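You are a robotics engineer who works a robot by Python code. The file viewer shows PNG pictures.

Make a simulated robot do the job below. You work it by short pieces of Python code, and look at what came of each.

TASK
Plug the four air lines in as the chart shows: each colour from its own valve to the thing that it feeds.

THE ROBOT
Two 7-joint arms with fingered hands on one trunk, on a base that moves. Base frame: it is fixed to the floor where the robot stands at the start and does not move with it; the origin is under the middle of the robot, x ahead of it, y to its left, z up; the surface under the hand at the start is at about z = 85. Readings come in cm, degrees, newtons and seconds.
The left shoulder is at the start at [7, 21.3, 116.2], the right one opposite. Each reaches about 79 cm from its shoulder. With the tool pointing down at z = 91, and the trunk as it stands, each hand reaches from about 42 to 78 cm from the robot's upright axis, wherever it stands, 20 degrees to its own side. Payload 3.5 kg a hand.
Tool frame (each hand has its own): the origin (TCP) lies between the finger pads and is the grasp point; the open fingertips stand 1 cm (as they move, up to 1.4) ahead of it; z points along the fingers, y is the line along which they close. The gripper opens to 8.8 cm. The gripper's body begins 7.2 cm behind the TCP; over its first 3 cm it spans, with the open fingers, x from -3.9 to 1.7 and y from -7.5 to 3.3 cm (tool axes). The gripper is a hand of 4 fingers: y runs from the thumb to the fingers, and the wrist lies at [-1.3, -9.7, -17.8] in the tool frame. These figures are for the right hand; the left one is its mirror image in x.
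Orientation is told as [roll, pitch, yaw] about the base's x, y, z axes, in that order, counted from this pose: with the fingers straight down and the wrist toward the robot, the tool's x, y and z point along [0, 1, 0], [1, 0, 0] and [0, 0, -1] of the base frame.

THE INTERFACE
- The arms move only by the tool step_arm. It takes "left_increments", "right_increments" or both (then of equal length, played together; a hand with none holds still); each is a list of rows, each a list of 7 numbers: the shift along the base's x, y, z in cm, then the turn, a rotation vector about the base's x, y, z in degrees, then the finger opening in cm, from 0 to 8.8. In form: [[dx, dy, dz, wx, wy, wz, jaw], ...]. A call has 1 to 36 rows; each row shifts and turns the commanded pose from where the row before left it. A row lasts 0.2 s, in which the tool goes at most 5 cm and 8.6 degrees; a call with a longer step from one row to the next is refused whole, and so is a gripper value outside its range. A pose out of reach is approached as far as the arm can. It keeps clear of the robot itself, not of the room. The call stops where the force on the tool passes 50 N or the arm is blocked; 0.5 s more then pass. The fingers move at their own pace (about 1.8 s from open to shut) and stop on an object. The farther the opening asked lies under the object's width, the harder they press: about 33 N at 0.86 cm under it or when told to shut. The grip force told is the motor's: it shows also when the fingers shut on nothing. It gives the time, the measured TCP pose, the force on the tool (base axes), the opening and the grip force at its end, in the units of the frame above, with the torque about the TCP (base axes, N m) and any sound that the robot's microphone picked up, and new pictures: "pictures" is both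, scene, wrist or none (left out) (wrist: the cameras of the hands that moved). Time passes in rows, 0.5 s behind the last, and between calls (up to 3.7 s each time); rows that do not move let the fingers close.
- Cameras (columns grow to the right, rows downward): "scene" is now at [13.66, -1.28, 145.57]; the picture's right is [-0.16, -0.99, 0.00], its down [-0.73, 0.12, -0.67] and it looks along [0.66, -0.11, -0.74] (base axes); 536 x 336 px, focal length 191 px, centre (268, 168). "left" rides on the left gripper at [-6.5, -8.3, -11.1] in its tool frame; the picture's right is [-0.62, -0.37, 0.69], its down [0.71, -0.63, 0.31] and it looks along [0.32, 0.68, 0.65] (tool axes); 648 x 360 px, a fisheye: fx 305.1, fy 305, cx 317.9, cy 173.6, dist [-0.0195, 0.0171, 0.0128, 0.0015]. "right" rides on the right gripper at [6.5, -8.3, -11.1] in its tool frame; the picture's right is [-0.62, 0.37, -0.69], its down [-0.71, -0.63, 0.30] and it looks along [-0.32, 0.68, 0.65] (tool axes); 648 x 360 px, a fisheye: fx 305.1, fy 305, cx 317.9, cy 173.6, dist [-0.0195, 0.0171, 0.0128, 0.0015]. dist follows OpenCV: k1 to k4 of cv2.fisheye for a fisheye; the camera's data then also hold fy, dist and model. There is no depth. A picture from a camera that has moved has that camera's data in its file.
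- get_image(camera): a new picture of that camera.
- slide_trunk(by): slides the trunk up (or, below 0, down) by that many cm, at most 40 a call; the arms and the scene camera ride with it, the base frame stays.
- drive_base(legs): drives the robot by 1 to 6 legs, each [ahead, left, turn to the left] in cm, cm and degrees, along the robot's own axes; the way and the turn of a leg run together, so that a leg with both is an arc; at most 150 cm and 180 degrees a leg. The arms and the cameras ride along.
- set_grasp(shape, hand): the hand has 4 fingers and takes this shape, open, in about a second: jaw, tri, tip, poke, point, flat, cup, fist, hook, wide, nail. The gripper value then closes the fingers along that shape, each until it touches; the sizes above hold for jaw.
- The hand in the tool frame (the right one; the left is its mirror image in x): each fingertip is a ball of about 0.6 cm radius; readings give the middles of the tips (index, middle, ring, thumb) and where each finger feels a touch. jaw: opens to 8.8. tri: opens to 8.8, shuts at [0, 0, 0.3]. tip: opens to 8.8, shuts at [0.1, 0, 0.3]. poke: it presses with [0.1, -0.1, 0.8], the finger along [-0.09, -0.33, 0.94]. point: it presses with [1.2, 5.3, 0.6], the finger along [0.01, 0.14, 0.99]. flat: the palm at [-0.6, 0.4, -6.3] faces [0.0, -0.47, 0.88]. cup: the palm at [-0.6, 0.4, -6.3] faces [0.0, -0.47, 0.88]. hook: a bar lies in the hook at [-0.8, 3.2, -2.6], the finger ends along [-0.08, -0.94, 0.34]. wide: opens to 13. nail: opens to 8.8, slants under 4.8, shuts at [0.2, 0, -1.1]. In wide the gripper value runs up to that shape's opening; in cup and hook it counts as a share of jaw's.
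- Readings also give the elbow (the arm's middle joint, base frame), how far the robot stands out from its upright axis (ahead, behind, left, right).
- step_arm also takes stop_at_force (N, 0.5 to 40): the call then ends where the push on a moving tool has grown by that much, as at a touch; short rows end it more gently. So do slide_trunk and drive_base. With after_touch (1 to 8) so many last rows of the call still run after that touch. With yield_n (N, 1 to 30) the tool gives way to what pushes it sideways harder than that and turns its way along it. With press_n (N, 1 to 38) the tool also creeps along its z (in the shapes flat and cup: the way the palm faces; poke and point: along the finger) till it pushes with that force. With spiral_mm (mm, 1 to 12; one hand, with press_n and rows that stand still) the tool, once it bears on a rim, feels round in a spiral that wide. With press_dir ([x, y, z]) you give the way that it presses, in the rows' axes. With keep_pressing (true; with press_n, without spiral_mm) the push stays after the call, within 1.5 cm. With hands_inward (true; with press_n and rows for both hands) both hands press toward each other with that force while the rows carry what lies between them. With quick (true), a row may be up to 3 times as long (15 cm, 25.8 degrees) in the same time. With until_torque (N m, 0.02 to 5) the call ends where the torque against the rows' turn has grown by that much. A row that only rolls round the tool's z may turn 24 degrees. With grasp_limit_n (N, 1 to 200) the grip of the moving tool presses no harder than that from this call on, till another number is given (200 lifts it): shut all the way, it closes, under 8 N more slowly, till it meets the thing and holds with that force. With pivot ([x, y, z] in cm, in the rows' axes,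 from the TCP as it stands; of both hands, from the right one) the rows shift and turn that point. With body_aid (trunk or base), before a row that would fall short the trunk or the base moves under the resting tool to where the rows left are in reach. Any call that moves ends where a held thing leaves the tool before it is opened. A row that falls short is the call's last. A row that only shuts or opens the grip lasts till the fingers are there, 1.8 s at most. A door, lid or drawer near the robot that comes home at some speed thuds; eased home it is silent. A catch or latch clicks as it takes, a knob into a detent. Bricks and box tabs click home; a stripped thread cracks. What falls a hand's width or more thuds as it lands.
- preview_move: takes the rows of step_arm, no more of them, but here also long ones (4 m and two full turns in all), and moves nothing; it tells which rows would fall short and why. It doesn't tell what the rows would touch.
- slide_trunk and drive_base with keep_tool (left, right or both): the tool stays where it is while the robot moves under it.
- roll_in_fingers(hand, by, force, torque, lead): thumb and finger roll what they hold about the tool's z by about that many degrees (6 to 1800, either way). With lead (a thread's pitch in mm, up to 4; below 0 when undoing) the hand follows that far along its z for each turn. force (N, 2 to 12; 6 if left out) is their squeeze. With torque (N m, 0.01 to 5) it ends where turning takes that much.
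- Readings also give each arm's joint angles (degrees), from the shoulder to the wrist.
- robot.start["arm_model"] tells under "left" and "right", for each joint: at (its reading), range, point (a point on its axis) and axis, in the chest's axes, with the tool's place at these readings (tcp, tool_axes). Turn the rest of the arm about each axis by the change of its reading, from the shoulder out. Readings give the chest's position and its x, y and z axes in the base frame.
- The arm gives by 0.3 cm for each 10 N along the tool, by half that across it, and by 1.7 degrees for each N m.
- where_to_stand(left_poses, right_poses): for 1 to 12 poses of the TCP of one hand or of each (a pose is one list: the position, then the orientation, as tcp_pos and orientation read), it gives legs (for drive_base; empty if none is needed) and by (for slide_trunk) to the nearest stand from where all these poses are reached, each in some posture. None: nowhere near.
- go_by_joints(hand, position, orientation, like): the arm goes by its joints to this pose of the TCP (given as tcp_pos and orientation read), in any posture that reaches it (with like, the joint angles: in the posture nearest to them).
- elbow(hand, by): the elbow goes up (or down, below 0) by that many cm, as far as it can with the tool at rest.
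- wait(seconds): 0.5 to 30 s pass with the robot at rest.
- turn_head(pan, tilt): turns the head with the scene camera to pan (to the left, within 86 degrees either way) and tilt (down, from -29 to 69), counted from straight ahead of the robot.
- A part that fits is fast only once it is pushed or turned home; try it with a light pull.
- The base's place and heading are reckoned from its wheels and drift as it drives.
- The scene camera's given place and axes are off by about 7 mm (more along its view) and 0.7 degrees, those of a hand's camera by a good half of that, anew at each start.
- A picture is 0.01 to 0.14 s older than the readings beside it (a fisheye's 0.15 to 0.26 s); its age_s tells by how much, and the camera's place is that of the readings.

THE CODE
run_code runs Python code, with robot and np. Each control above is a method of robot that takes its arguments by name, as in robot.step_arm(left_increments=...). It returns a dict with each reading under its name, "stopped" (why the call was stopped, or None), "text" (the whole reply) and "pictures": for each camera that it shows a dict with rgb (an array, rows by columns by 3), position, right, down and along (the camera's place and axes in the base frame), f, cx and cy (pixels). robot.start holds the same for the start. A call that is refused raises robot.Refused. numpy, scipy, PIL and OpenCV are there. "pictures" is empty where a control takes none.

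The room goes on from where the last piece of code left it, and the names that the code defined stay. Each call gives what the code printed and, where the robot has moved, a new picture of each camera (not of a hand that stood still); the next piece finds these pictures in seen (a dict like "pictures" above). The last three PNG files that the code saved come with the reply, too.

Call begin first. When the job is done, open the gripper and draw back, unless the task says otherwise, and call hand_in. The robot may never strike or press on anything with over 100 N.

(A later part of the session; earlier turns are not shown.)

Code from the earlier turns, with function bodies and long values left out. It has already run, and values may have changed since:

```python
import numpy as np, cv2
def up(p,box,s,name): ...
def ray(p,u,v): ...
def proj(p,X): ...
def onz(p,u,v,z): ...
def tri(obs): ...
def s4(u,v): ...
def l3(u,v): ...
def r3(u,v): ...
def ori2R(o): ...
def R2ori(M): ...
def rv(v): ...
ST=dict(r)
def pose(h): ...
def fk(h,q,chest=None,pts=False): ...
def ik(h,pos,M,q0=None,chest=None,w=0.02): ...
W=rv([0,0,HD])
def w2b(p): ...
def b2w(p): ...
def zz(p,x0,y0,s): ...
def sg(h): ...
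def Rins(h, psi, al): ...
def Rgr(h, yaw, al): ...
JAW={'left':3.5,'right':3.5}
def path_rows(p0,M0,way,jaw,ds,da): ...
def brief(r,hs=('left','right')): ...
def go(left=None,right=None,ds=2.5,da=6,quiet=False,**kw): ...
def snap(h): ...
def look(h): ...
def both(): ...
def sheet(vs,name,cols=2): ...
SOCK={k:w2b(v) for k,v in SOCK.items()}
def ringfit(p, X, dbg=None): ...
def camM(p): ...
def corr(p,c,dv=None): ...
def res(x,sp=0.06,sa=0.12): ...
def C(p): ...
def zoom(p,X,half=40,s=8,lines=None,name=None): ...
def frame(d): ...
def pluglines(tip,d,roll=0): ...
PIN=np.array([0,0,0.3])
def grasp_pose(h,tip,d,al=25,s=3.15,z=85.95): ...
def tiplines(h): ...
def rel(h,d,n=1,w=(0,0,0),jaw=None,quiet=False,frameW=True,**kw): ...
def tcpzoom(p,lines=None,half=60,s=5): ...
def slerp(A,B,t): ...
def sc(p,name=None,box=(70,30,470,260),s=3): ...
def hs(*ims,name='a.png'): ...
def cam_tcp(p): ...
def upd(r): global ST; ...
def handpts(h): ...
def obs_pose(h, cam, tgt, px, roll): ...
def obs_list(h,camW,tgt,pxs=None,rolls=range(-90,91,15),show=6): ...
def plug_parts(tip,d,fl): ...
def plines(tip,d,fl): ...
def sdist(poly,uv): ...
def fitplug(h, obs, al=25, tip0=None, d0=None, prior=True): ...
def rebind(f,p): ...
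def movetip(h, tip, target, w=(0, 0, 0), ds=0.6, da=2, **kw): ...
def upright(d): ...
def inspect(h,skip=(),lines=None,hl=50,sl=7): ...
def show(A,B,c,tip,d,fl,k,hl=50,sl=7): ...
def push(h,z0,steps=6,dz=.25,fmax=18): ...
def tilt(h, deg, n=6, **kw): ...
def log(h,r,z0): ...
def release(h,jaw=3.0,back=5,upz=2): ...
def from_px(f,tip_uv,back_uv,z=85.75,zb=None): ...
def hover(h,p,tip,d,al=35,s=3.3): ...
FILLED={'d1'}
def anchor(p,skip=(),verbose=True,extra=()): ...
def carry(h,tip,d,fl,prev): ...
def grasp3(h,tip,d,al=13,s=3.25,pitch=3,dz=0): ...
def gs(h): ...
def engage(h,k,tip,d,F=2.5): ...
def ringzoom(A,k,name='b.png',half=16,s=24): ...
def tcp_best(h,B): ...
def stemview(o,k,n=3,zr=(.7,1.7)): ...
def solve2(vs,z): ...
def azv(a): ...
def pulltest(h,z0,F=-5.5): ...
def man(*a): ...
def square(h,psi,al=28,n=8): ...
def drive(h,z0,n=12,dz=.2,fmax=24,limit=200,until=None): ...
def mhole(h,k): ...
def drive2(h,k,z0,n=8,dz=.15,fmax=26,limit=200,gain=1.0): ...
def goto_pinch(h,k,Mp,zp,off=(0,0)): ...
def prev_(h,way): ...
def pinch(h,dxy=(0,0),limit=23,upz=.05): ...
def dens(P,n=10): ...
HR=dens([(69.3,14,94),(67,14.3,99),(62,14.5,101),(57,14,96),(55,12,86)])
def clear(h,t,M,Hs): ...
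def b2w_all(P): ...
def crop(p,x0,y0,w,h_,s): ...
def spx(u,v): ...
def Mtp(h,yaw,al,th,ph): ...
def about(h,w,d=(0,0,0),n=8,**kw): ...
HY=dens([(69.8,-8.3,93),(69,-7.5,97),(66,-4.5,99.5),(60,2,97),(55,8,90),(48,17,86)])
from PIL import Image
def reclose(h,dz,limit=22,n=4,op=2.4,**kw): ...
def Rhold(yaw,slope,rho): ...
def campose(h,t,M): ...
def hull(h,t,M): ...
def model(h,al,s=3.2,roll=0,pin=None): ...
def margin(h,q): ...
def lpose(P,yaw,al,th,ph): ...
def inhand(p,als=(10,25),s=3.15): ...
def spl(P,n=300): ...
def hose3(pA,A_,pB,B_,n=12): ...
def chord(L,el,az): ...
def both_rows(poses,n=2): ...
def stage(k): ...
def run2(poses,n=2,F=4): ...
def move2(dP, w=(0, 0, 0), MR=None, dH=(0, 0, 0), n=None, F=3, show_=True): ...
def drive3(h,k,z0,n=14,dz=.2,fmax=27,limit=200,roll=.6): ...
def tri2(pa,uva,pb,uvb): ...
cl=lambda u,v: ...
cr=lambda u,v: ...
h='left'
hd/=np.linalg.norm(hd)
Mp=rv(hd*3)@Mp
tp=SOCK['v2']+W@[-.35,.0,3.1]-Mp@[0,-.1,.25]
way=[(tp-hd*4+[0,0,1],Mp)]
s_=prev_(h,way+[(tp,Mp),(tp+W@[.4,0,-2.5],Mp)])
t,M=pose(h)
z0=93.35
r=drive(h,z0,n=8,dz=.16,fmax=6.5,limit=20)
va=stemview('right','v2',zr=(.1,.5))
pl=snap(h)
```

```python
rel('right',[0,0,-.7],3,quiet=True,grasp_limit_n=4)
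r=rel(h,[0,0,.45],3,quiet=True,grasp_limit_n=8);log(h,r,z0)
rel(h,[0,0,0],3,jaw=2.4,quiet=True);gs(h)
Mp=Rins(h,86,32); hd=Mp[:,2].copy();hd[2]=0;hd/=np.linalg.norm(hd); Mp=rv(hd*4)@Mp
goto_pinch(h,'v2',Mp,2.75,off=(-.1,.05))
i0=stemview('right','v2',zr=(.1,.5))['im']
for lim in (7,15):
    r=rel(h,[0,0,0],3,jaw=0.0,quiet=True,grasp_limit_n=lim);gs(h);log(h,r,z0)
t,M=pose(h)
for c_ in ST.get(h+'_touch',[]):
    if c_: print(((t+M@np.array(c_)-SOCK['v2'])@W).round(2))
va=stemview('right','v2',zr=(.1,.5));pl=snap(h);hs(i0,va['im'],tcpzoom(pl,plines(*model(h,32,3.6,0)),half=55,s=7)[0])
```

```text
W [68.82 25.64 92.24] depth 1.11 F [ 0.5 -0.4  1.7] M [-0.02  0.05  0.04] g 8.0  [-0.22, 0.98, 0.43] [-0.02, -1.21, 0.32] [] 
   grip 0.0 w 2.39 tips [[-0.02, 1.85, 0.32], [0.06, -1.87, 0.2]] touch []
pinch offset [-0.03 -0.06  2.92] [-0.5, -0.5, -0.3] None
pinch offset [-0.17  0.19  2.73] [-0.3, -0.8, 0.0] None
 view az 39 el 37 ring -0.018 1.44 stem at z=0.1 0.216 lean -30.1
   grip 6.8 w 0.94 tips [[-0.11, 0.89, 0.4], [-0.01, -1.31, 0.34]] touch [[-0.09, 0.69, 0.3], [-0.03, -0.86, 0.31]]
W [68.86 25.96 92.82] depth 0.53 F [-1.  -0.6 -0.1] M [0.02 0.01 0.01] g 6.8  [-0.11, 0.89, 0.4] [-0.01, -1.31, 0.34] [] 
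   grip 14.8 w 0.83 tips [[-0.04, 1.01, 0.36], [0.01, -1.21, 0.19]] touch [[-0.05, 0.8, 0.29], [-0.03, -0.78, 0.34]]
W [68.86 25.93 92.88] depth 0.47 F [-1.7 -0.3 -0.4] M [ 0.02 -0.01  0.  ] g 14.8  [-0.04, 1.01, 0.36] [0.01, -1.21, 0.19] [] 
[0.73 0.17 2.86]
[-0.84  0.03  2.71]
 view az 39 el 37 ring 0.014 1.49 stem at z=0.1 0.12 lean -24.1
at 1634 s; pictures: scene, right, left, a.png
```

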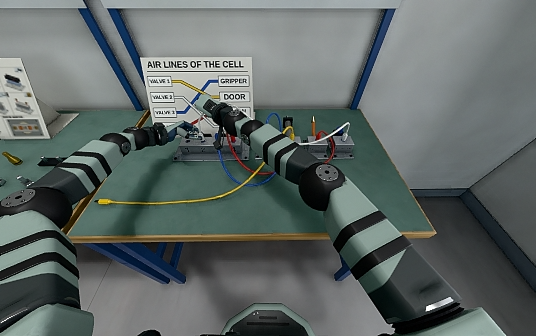

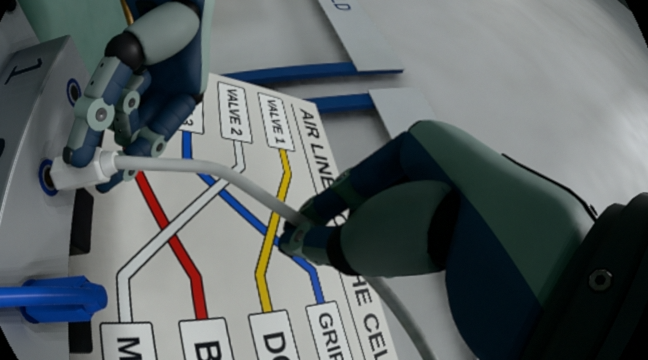

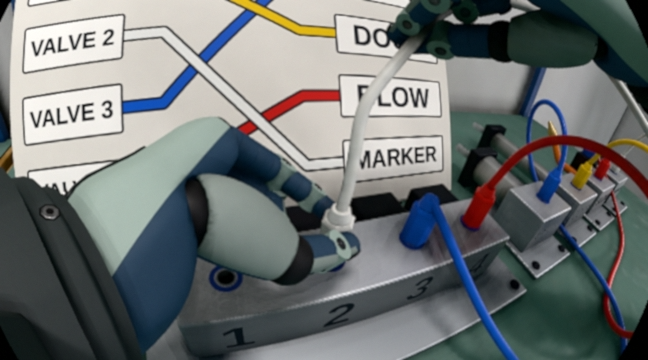

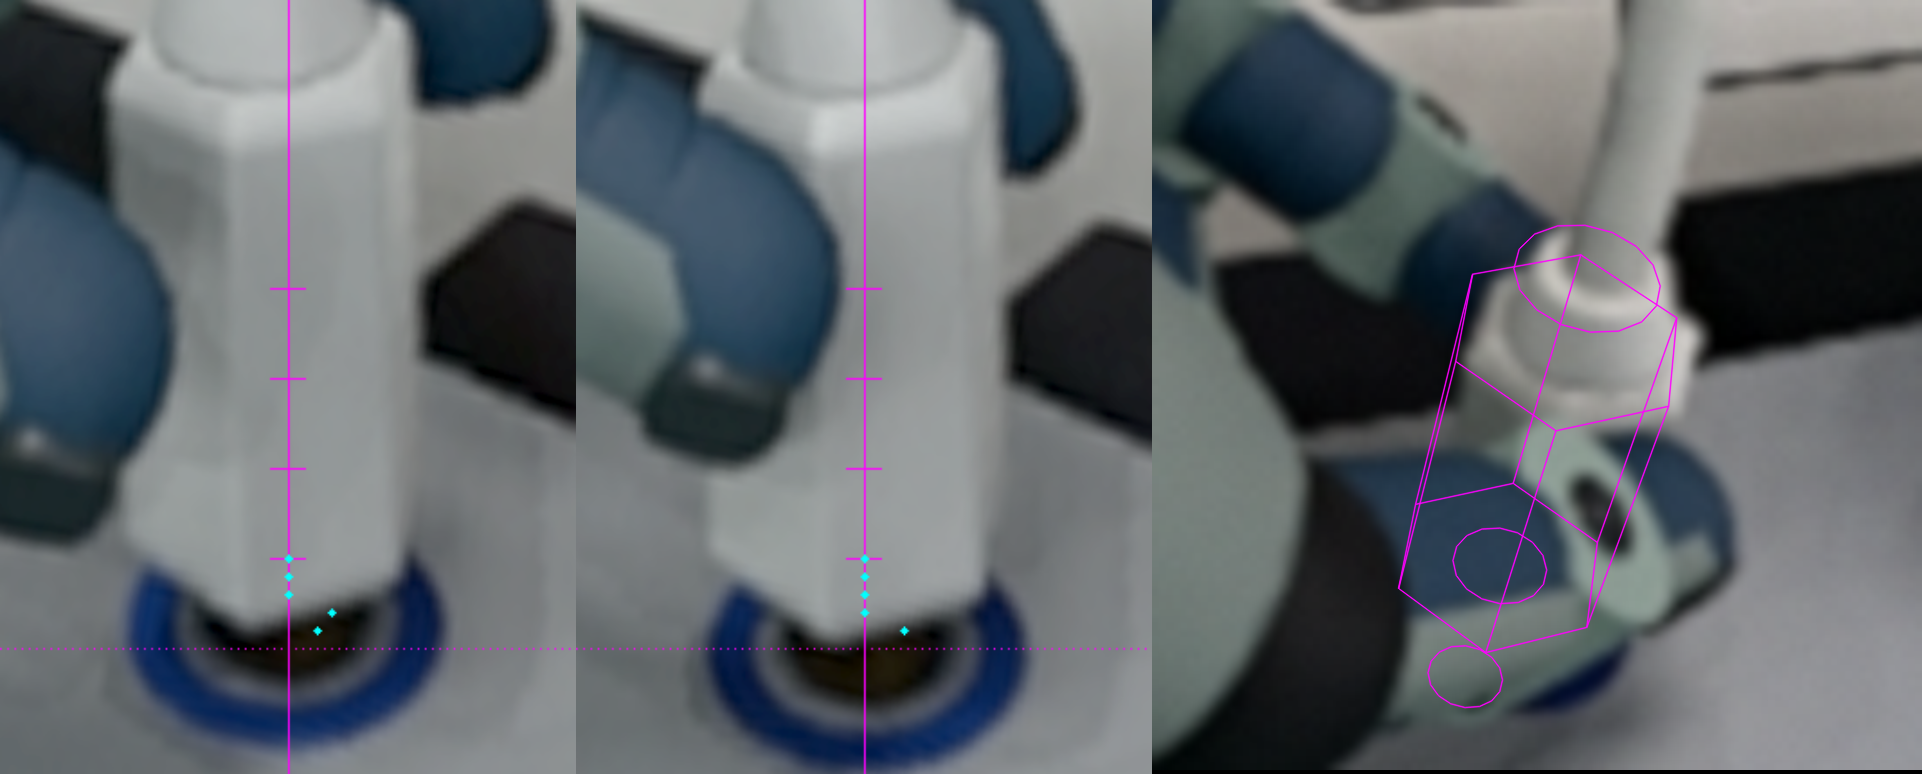

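```python
z0=93.75
r=rel(h,[0,-.04,-.1],1,quiet=True,grasp_limit_n=24);log(h,r,z0)
r=drive3(h,'v2',z0,n=16,fmax=24)
if r.get('heard'): r=drive3(h,'v2',z0,n=4,fmax=16,roll=.3)
i1=stemview('right','v2',zr=(.1,.5))['im']
hs(i1,tcpzoom(snap('left'),None,half=45,s=7)[0])
```

```text
W [68.89 25.94 92.83] depth 0.92 F [-0.1 -0.2  1.7] M [-0.03  0.01 -0.03] g 24.0  [-0.04, 1.01, 0.36] [0.0, -1.08, 0.11] [] 
W [68.88 26.   92.72] depth 1.03 F [-0.7 -0.9  3.2] M [-0.01 -0.03 -0.01] g 33.2  [-0.11, 1.17, 0.31] [-0.11, -0.96, 0.18] [] 
      roll 0.0 Mhole [ 0.03 -0.05]
W [68.91 25.99 92.67] depth 1.08 F [-1.5 -0.5  6.1] M [-0.04 -0.03 -0.02] g 32.6  [0.07, 1.15, 0.26] [-0.2, -0.95, 0.18] [] 
      roll 1.5 Mhole [ 0.01 -0.07]
W [68.94 25.86 92.65] depth 1.1 F [-0.8  0.2  6.3] M [ 0.01  0.   -0.03] g 32.7  [-0.12, 1.13, 0.3] [-0.28, -0.87, 0.2] [] 
      roll 1.8 Mhole [ 0.02 -0.02]
W [68.99 25.78 92.41] depth 1.34 F [-1.7 -0.4  8.9] M [-0.05  0.   -0.03] g 33.1  [-0.12, 1.13, 0.3] [-0.28, -0.87, 0.2] [] 
      roll 1.0 Mhole [-0.02 -0.05]
W [68.95 25.79 92.36] depth 1.39 F [-1.7  0.2 10.4] M [ 0.01 -0.01  0.  ] g 32.5  [-0.12, 1.13, 0.3] [-0.28, -0.87, 0.2] [] 
      roll 1.4 Mhole [ 0.03 -0.06]
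W [68.69 25.83 92.35] depth 1.4 F [-0.5 -0.4 12.1] M [-0.01  0.05  0.01] g 33.2  [0.08, 1.21, 0.31] [-0.41, -0.78, 0.05] [] 
      roll 1.6 Mhole [0.04 0.07]
W [68.74 25.83 92.22] depth 1.53 F [-1.  -0.8 13.1] M [-0.03  0.01 -0.01] g 33.2  [-0.05, 1.26, 0.3] [-0.41, -0.78, 0.05] [] 
      roll -0.4 Mhole [0.03 0.02]
W [68.73 25.78 91.91] depth 1.84 F [-2.1 -1.  11.5] M [-0.06  0.02  0.03] g 33.3 snap [-0.05, 1.26, 0.3] [-0.32, -0.77, 0.07] [] 
      roll 0.4 Mhole [-0.01 -0.  ]
W [68.71 25.79 91.88] depth 1.87 F [-0.  -1.5 13.2] M [-0.03  0.05 -0.01] g 33.4  [-0.05, 1.26, 0.3] [-0.32, -0.77, 0.07] [] 
      roll 0.3 Mhole [0.04 0.08]
W [68.71 25.8  91.86] depth 1.89 F [-2.8 -1.  17.3] M [-0.02  0.08 -0.04] g 33.0  [-0.05, 1.26, 0.3] [-0.28, -0.75, 0.18] [] 
      roll -0.7 Mhole [0.04 0.05]
 view az 38 el 36 ring -0.11 1.69 stem at z=0.1 0.11 lean 0.0
at 1641 s; pictures: scene, left, a.png
```

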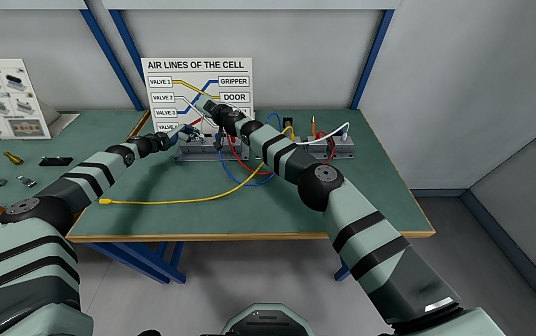

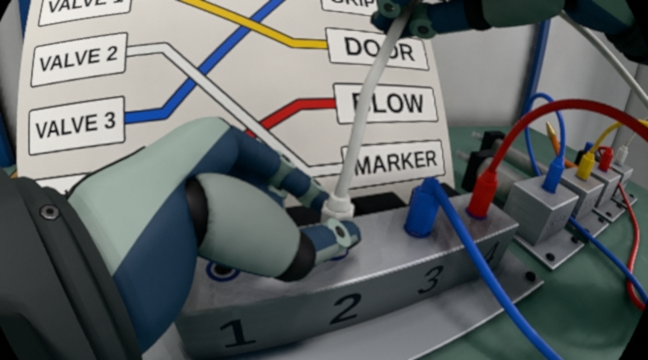

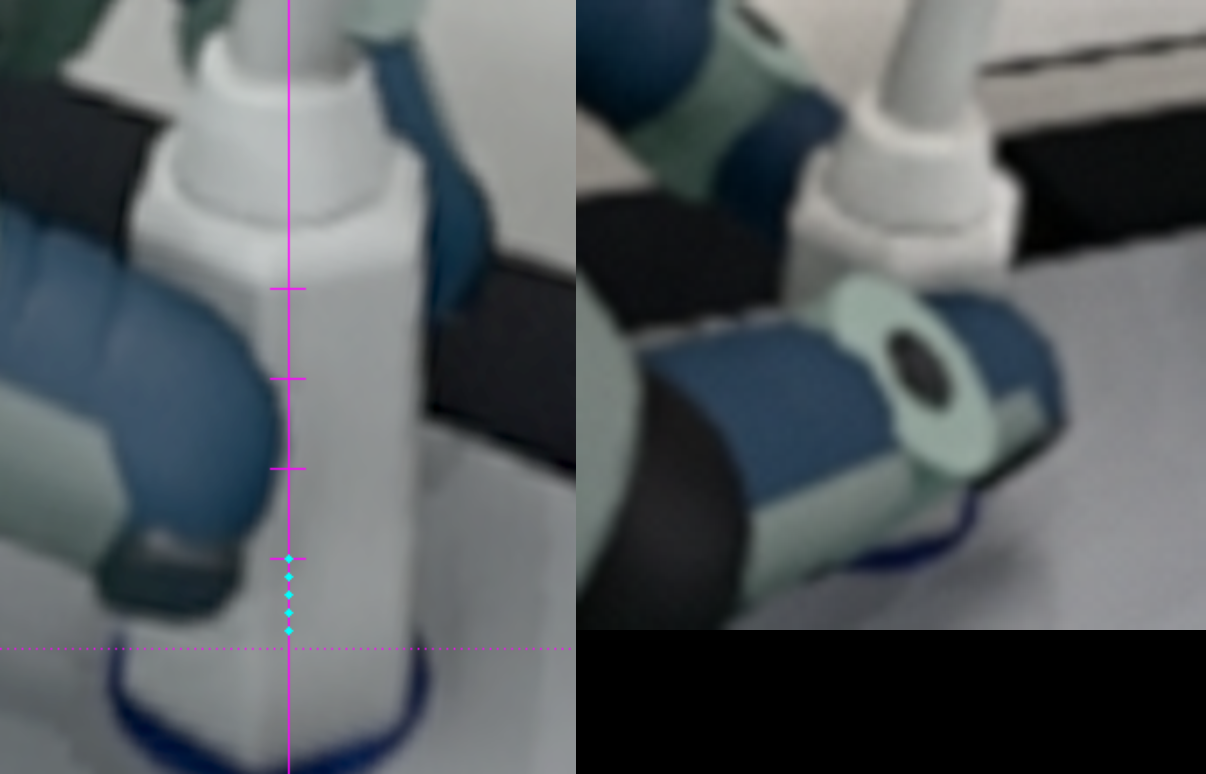

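```python
def setF(h,target,z0,n=20,limit=None):
    for i in range(n):
        F=np.array(ST[h+'_force'])@W; e_=F[2]-target
        if abs(e_)<1.0 and i>0: break
        c_=np.clip(np.where(np.abs(F[:2])>.8,F[:2],0)*.035,-.1,.1)
        kw={} if limit is None else dict(grasp_limit_n=limit)
        r=rel(h,[c_[0],c_[1],float(np.clip(e_*.045,-.25,.3))],1,quiet=True,**kw)
        if r.get('heard'): print('HEARD',r['heard']);break
    log(h,r,z0);return r
r=setF(h,-2.8,z0,limit=22)
upd(robot.wait(seconds=1));print(ST[h+'_mean force'])
i0=stemview('right','v2',zr=(.1,.5))['im']
r=setF(h,9,z0);r=setF(h,1.5,z0,limit=14)
rel(h,[0,0,0],2,quiet=True,grasp_limit_n=6)
rel(h,[0,0,0],3,jaw=2.8,quiet=True);gs(h)
t,M=pose(h);hd=M[:,2].copy();hd[2]=0;hd/=np.linalg.norm(hd)
r=rel(h,-(hd@W)*6+[0,0,3],10,stop_at_force=3)
FILLED.add('v2')
i1=stemview('right','v2',zr=(.1,.5))['im'];hs(i0,i1)
```

```text
W [68.73 25.79 92.55] depth 1.2 F [-0.  -1.5 -2. ] M [0.02 0.22 0.02] g 22.0  [-0.11, 0.94, 0.39] [0.36, -1.21, 0.29] [] 
[-0.44, -1.53, -2.52]
 view az 39 el 37 ring nan nan stem at z=0.1 nan lean 0.0
W [68.82 25.64 92.27] depth 1.48 F [1.2 1.  8.3] M [ 0.03  0.1  -0.02] g 21.6  [-0.11, 0.94, 0.39] [-0.05, -1.15, 0.34] [] 
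W [68.99 25.75 92.39] depth 1.36 F [0.8 0.6 1.3] M [ 0.01  0.03 -0.01] g 14.1  [-0.06, 1.03, 0.38] [-0.08, -1.13, 0.27] [] 
   grip 0.2 w 2.69 tips [[0.03, 2.02, 0.31], [0.05, -2.06, 0.28]] touch []
  left W [67.68 31.61 94.84] ori [-57.9, -10.6, -5.6] F [-0.5, -0.6, -0.1] M [0.03, -0.03, -0.01] w 2.69 g 0.2
 view az 39 el 36 ring 0.004 1.66 stem at z=0.1 -0.004 lean 0.0
at 1657 s; pictures: scene, left, a.png
```

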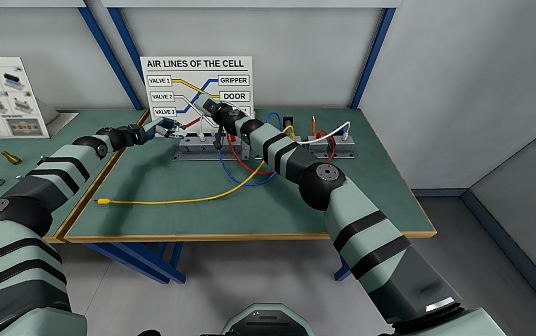

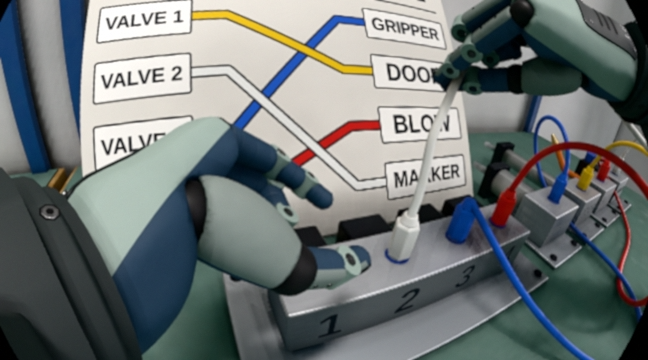

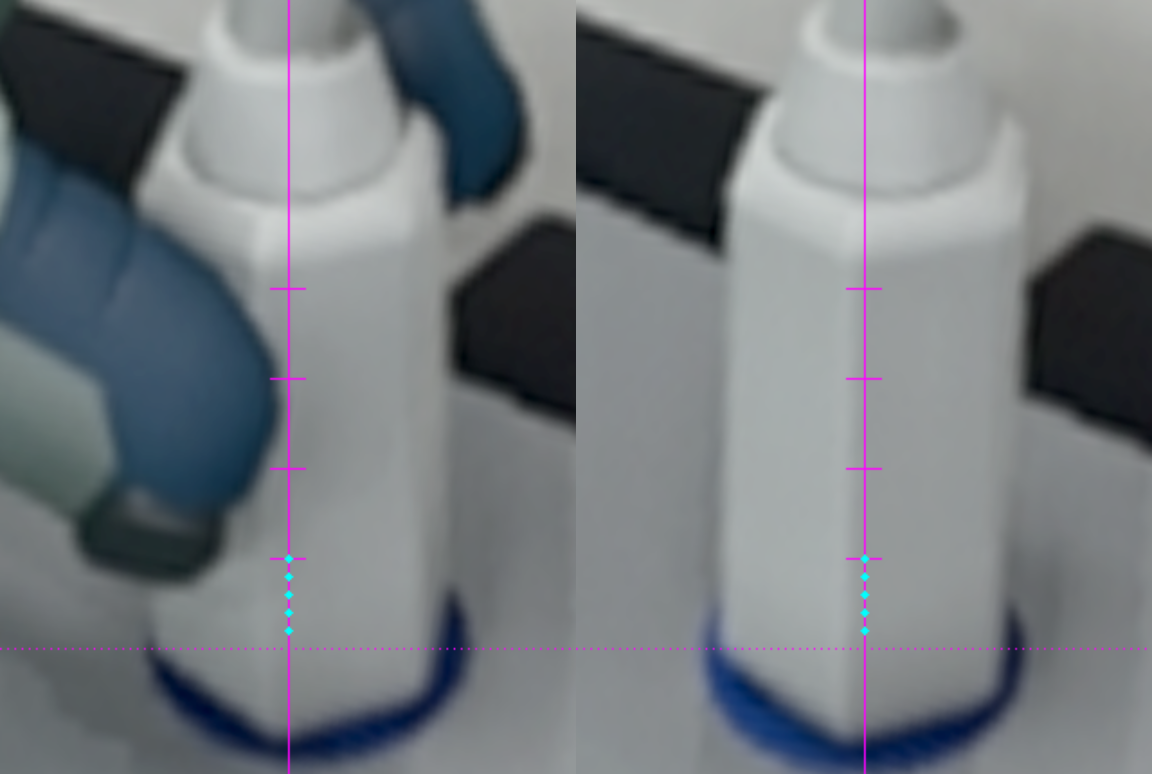

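```python
rel('left',[-1,4,3],6,quiet=True,stop_at_force=3)
for j in (1.2,2.5,4.5):
    rel('right',[0,0,0],2,jaw=j,quiet=True)
tr,Mr=pose('right');print((Mr[:,2]@W).round(2))
r=rel('right',-(Mr[:,2]@W)*6.5,13,stop_at_force=3)
upd(robot.wait(seconds=1.5));print(ST.get('right_touch'))
Image.fromarray(crop(snap('left'),324,0,324,360,3)).save('a.png')
```

```text
[ 0.78  0.25 -0.57]
  right W [ 66.7   20.36 105.35] ori [-44.3, -37.5, 66.5] F [-0.6, -0.3, -0.9] M [-0.02, 0.0, 0.03] w 4.39 g 0.1
None
at 1669 s; pictures: scene, right, left, a.png
```

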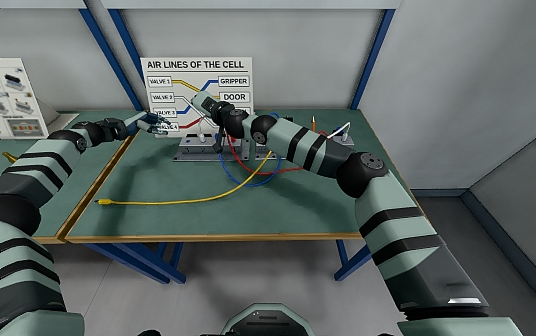

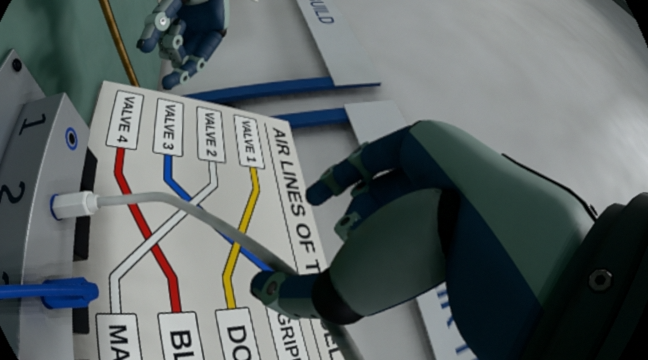

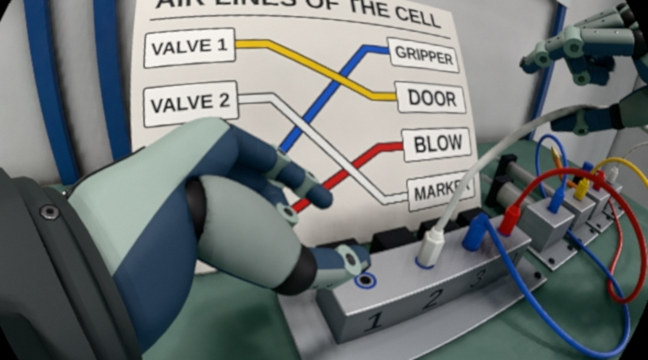

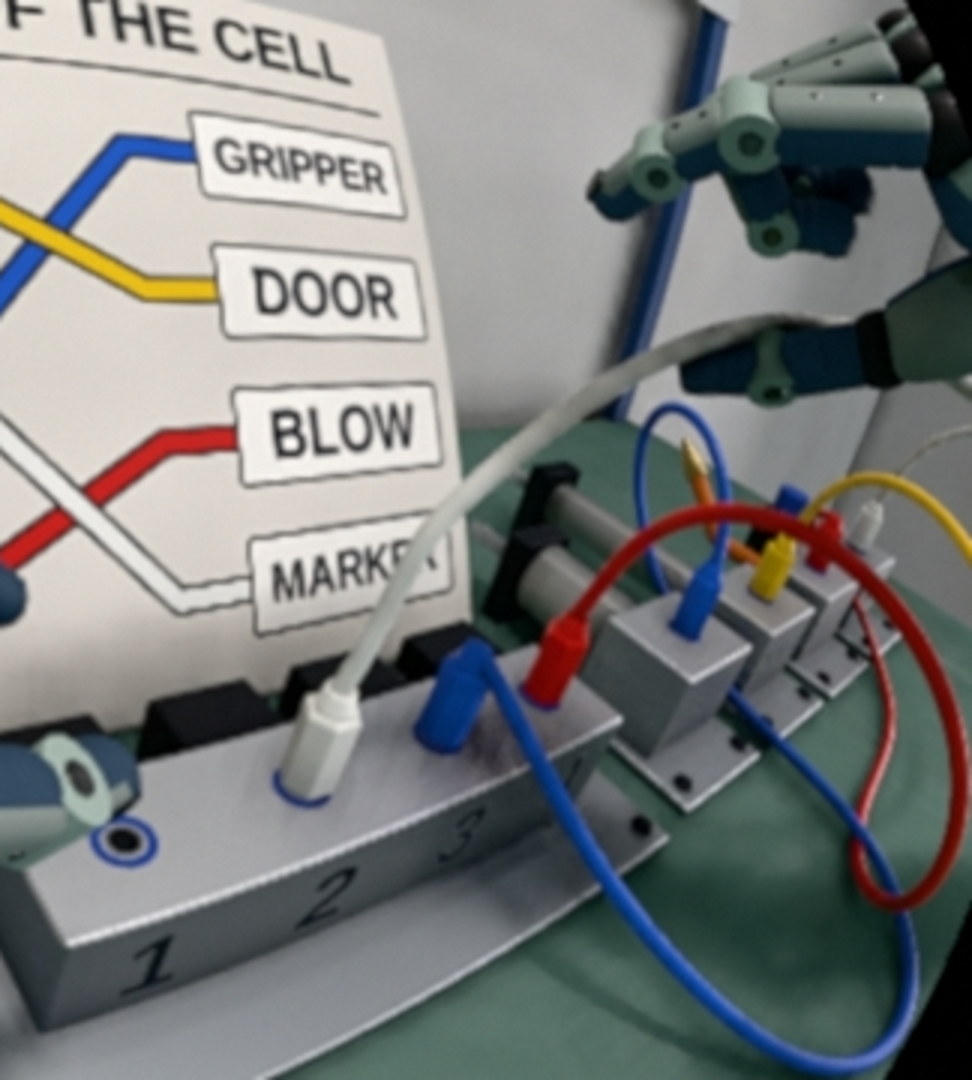

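```python
way=[(w2b([64.5,19,105.5]),Rhold(42,20,25)),(w2b([61,18,107]),Rhold(35,10,8))]
for t_,M_ in way: print(clear('right',t_,M_,[HR,hull('left',*pose('left'))]))
s_=prev_('right',way);print(s_)
if s_.startswith('every'):
    go(right=way,ds=.5,da=2,stop_at_force=3)
    upd(robot.wait(seconds=1.5))
    Image.fromarray(crop(snap('left'),324,0,324,360,3)).save('a.png')
```

```text
[4.1, 16.8]
[6.2, 18.6]
right hand would fall short: row 8 (row 8: joint 2 at its end (1 is at the shoulder); short by 0.8 cm and 5.0 degrees; the last pose is in reach with the trunk moved by 15.0 cm; with body_aid the robot looks for a place from which the rows are in reach)
at 1669 s; pictures: scene
```

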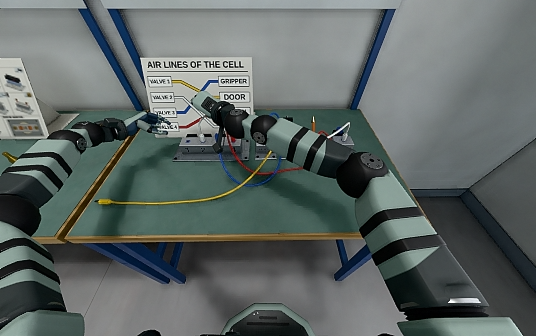

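```python
for way in ([(w2b([64.5,17.5,105.8]),Rhold(45,15,30)),(w2b([60.5,14,106.5]),Rhold(40,5,15))],[(w2b([64,17,105.8]),Rhold(45,15,35)),(w2b([60,12,106.5]),Rhold(40,5,22))]):
    for t_,M_ in way: print(clear('right',t_,M_,[HR,HY]))
    s_=prev_('right',way);print(s_)
    if s_.startswith('every'):
        go(right=way,ds=.5,da=2,stop_at_force=3)
        upd(robot.wait(seconds=1.5))
        Image.fromarray(crop(snap('left'),324,0,324,360,3)).save('a.png');break
```

```text
[3.6, 14.8]
[4.8, 13.4]
every row is in reach
  right W [ 60.53  14.14 106.45] ori [-5.1, -15.0, 31.6] F [0.6, 0.6, -0.2] M [0.02, 0.0, 0.01] w 4.45 g 0.1
at 1676 s; pictures: scene, right, a.png
```

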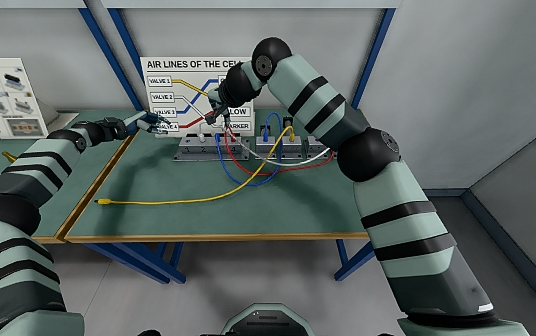

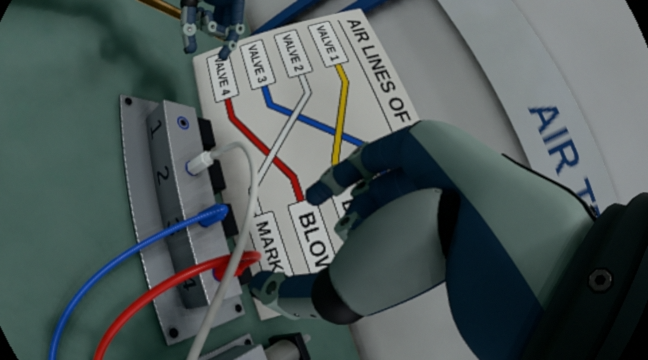

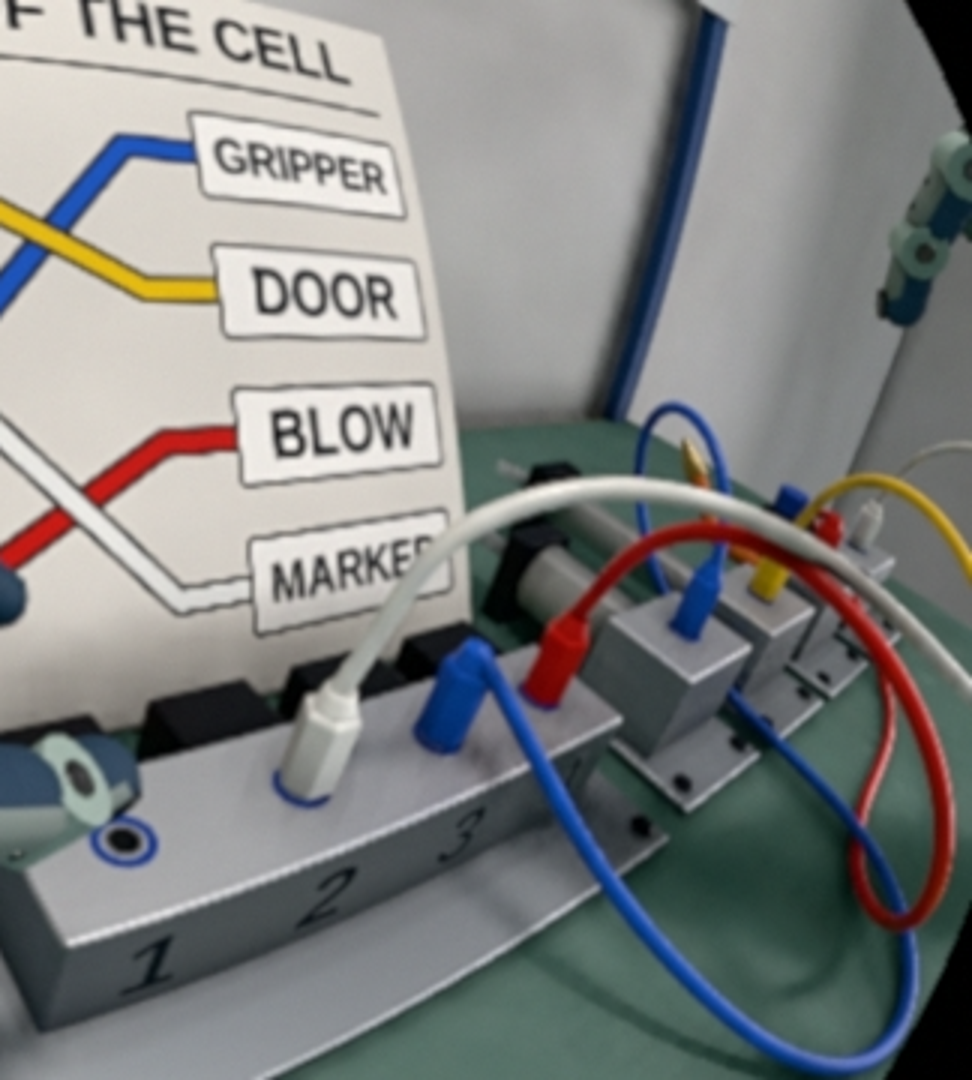

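```python
rel('right',[-3,-2,5],6,stop_at_force=3,jaw=1.0)
h='left';t,M=pose(h)
way=[(w2b([60,40,102]),slerp(M,Rgr(h,-5,10),.35)),(w2b([50,47,101]),slerp(M,Rgr(h,-5,10),.8)),(w2b([45.5,50,97]),Rgr(h,-5,10))]
s_=prev_(h,way);print(s_)
if s_.startswith('every'):
    JAW[h]=3.0
    go(left=way,ds=1.5,da=5,stop_at_force=4)
    p=anchor(look(h));print(ST['left_joint angles'])
    im,f1=zoom(p,w2b([45.3,52,85.7]),60,7,None,'b.png')
```

```text
right W [ 57.58  12.19 111.55] ori [-5.1, -15.0, 31.6] F [-0.1, -0.3, -0.4] M [0.0, 0.04, -0.05] w 0.8 g 0.1
every row is in reach
  left W [45.45 49.89 97.14] ori [10.1, -0.1, -14.5] F [0.7, 0.2, -0.5] M [-0.02, 0.0, 0.03] w 2.85 g 0.2
anchor left [] corr [0. 0. 0. 0. 0. 0.]
[150.1, 86.1, 53.7, 98.6, 76.6, 5.6, -88.2]
at 1691 s; pictures: scene, right, left, b.png
```

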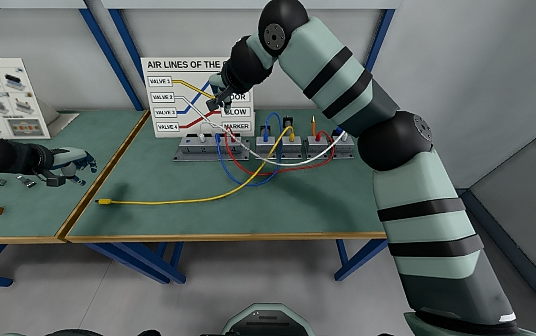

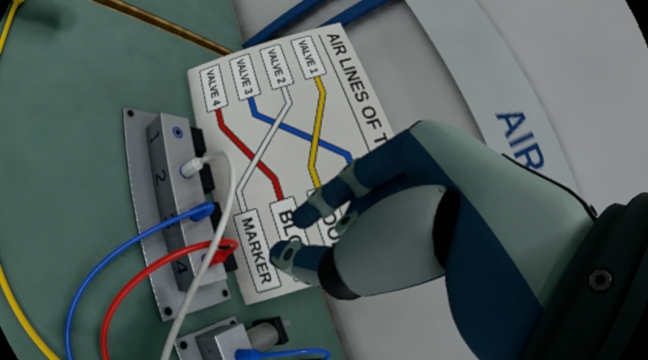

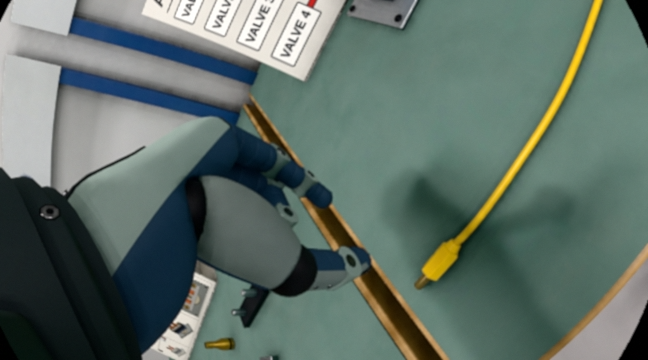

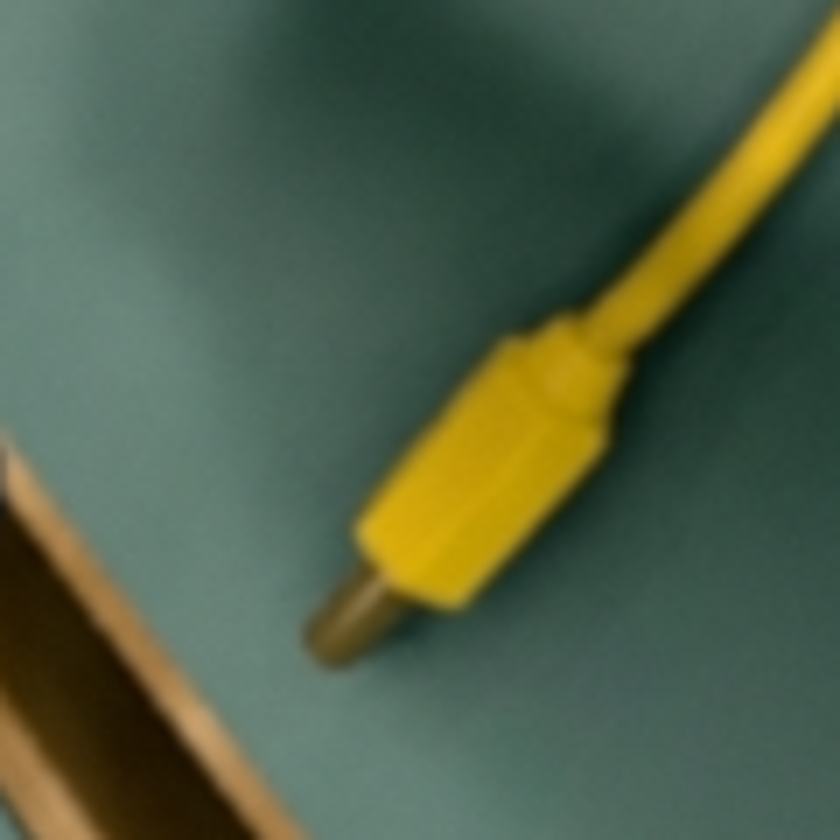

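```python
tipP,dP=from_px(f1,(325,648),(603,340))
gp,gM,yw=grasp_pose(h,tipP,dP,al=30,s=3.25,z=85.72)
s_=prev_(h,[(gp+[0,0,8],gM),(gp+[0,0,2.5],rv(dP*5)@gM),(gp-[0,0,.3],rv(dP*5)@gM)]);print(s_)
if s_.startswith('every'):
    JAW[h]=2.7
    gp,gM=hover(h,p,tipP,dP,al=30,s=3.25)
    about(h,(dP@W)*5,n=3)
    p=look(h);t,M=pose(h)
    c=gp+gM@PIN
    e=(c-.5*(t+cam_tcp(p)[0])-M@PIN)@W;print(e)
```

```text
tip [44.41 54.72 85.75] dir [0.02 1.   0.  ] len 5.02
every row is in reach
grasp [44.35 51.32 85.98] -1.1
  left W [44.43 51.35 88.44] ori [30.1, 0.2, -10.7] F [-0.2, 0.3, 0.8] M [0.01, 0.02, 0.0] w 2.67 g 0.1
[141.4, 91.1, 44.1, 113.7, 65.3, 35.3, -88.1]
  left W [44.44 51.27 88.6 ] ori [30.3, 5.2, -10.5] F [-1.1, 1.3, 0.6] M [-0.03, 0.02, 0.0] w 2.67 g 0.1
[-0.06  0.08 -2.6 ]
at 1697 s; pictures: scene, left, a.png
```

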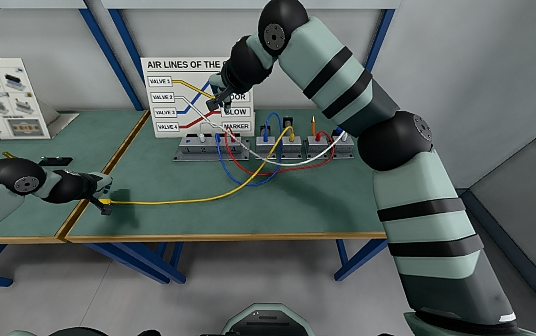

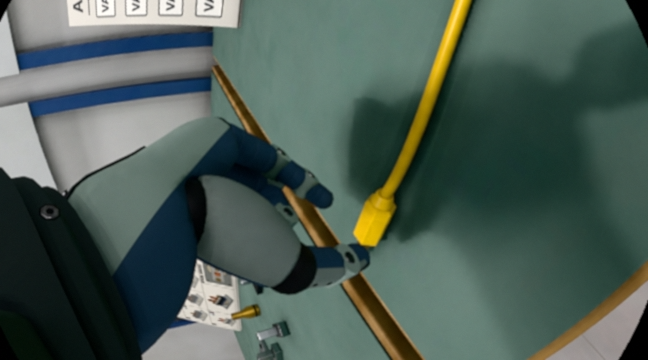

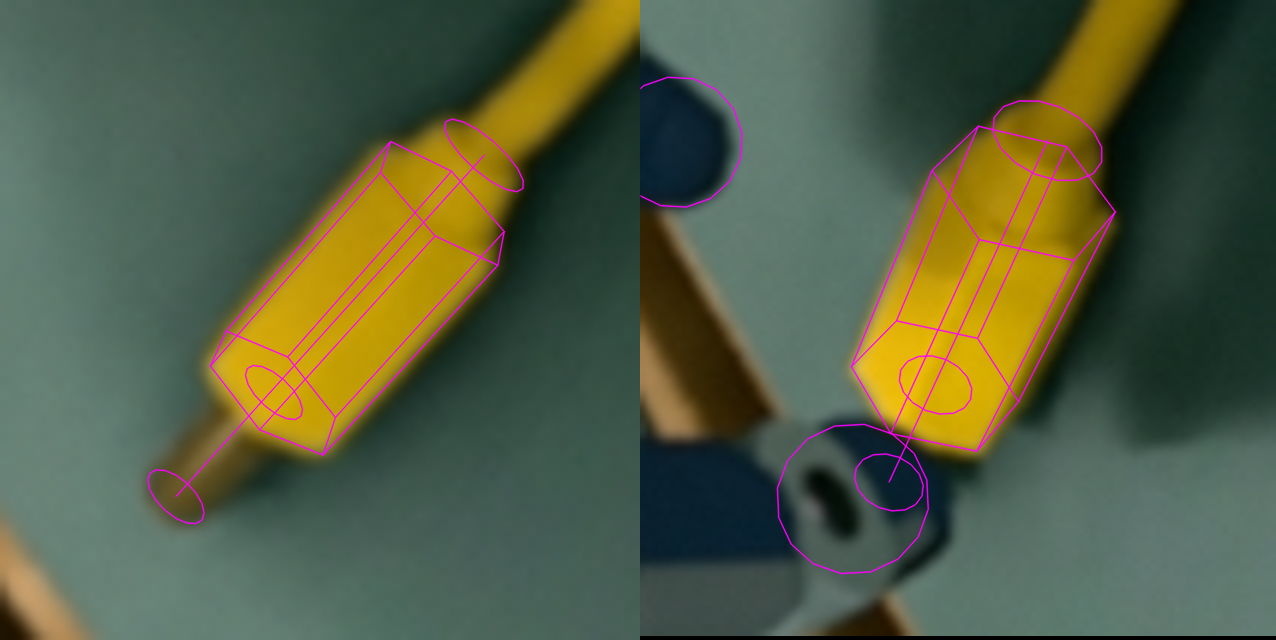

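```python
r=rel(h,[e[0]+.04,e[1],-1.8],4,stop_at_force=4,quiet=True)
r=rel(h,[0,0,-1.1],11,stop_at_force=2.5)
if r[h+'_tcp_pos'][2]<86.45:
    for lim in (9,15,21):
        r=rel(h,[0,0,0],4,jaw=0.0,grasp_limit_n=lim,quiet=True);gs(h)
    tc=ST.get(h+'_touch')
    if tc and tc[0] and tc[3] and all(-.1<t_[2]<.7 for t_ in(tc[0],tc[3])):
        rel(h,[0,0,.2],2,quiet=True);gs(h)
        rel(h,[0,0,0],2,quiet=True,grasp_limit_n=25);gs(h)
        rel(h,[0,0,0],2,quiet=True,grasp_limit_n=23);gs(h)
    p=look(h);gs(h)
    hs(*[tcpzoom(p,plines(*model(h,30,3.25,ro)),half=45,s=6)[0] for ro in (0,30)],tcpzoom(p,None,half=45,s=6)[0])
```

```text
left W [44.37 51.4  86.28] ori [30.3, 5.1, -10.7] F [0.9, -0.5, 0.3] M [-0.02, 0.01, 0.0] w 2.52 g 0.0
  STOPPED stopped in row 8 (left hand): the force on the tool changed by as much as was asked; the commanded pose now lies on the row's line, as far along as the tool got
   left_touch [[-0.26, 2.09, 0.98], None, None, None]
   grip 9.1 w 1.03 tips [[0.04, 1.08, 0.25], [-0.06, -1.17, 0.31]] touch [[0.03, 0.79, 0.31], [-0.06, -0.81, 0.46]]
   grip 15.1 w 0.96 tips [[0.04, 1.08, 0.25], [0.02, -1.16, 0.23]] touch [[-0.13, 0.77, 0.53], [-0.1, -0.86, 0.42]]
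   grip 20.8 w 0.82 tips [[-0.21, 1.16, 0.37], [-0.06, -1.05, 0.23]] touch [[-0.14, 0.85, 0.51], [-0.11, -0.64, 0.38]]
   grip 11.6 w 0.67 tips [[-0.13, 0.46, 0.23], [0.09, -0.46, 0.12]] touch [[-0.3, 0.54, 0.66], [-0.18, -0.78, 0.67]]
   grip 5.1 w 0.79 tips [[-0.09, 0.62, 0.16], [0.2, -0.63, 0.08]] touch [[-0.25, 0.51, 0.66], [-0.14, -0.64, 0.56]]
   grip 4.9 w 0.79 tips [[-0.09, 0.62, 0.16], [0.2, -0.63, 0.08]] touch [[-0.34, 0.51, 0.55], [-0.11, -0.71, 0.57]]
   grip 4.8 w 0.79 tips [[-0.09, 0.62, 0.16], [0.2, -0.63, 0.08]] touch [[-0.3, 0.44, 0.62], [-0.11, -0.62, 0.66]]
at 1707 s; pictures: scene, left, a.png
```

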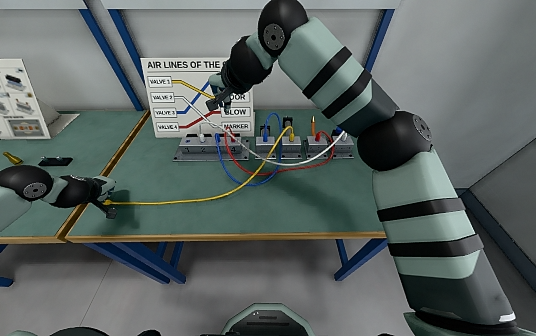

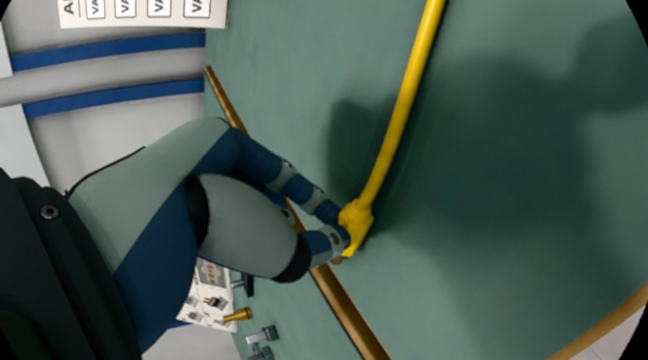

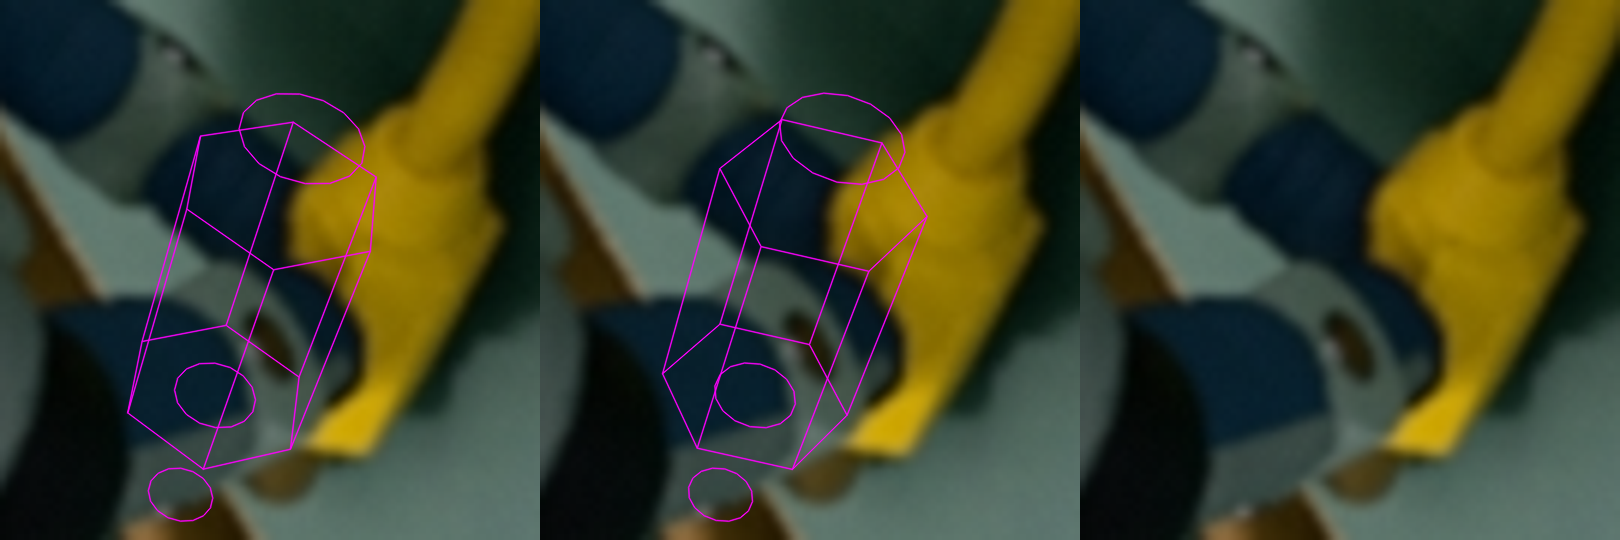

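```python
rel(h,[0,0,0],3,jaw=2.6,quiet=True,grasp_limit_n=9)
about(h,(dP@W)*-2,n=2,quiet=True)
r=rel(h,[0,0,-.8],10,stop_at_force=2.5)
r=rel(h,[0,0,-.05],1,quiet=True);print(ST[h+'_force'],ST[h+'_tcp_pos'],ST.get(h+'_touch'))
r=rel(h,[0,0,0],4,jaw=0.0,grasp_limit_n=9,quiet=True);gs(h)
p=look(h);gs(h)
hs(*[tcpzoom(p,plines(*model(h,30,3.25,ro)),half=45,s=6)[0] for ro in (0,30)],tcpzoom(p,None,half=45,s=6)[0])
```

```text
left W [44.34 51.27 86.28] ori [30.2, 3.0, -10.7] F [-2.8, 1.5, 2.3] M [0.01, 0.02, 0.01] w 2.61 g 0.0
  STOPPED stopped in row 7 (left hand): the force on the tool changed by as much as was asked; the commanded pose now lies on the row's line, as far along as the tool got
   left_touch [None, None, None, [-0.08, -1.63, 0.36]]
[-2.8, 0.7, 2.4] [65.45, 49.15, 86.29] [None, None, None, [-0.11, -1.59, 0.34]]
   grip 3.7 w 1.04 tips [[-0.03, 0.71, 0.21], [-0.07, -1.82, 0.31]] touch [[-0.15, 0.3, 0.29], [-0.1, -1.34, 0.42]]
   grip 4.1 w 1.04 tips [[-0.03, 0.71, 0.21], [-0.07, -1.82, 0.31]] touch [[-0.08, 0.29, 0.31], [-0.08, -1.27, 0.41]]
at 1715 s; pictures: scene, left, a.png
```

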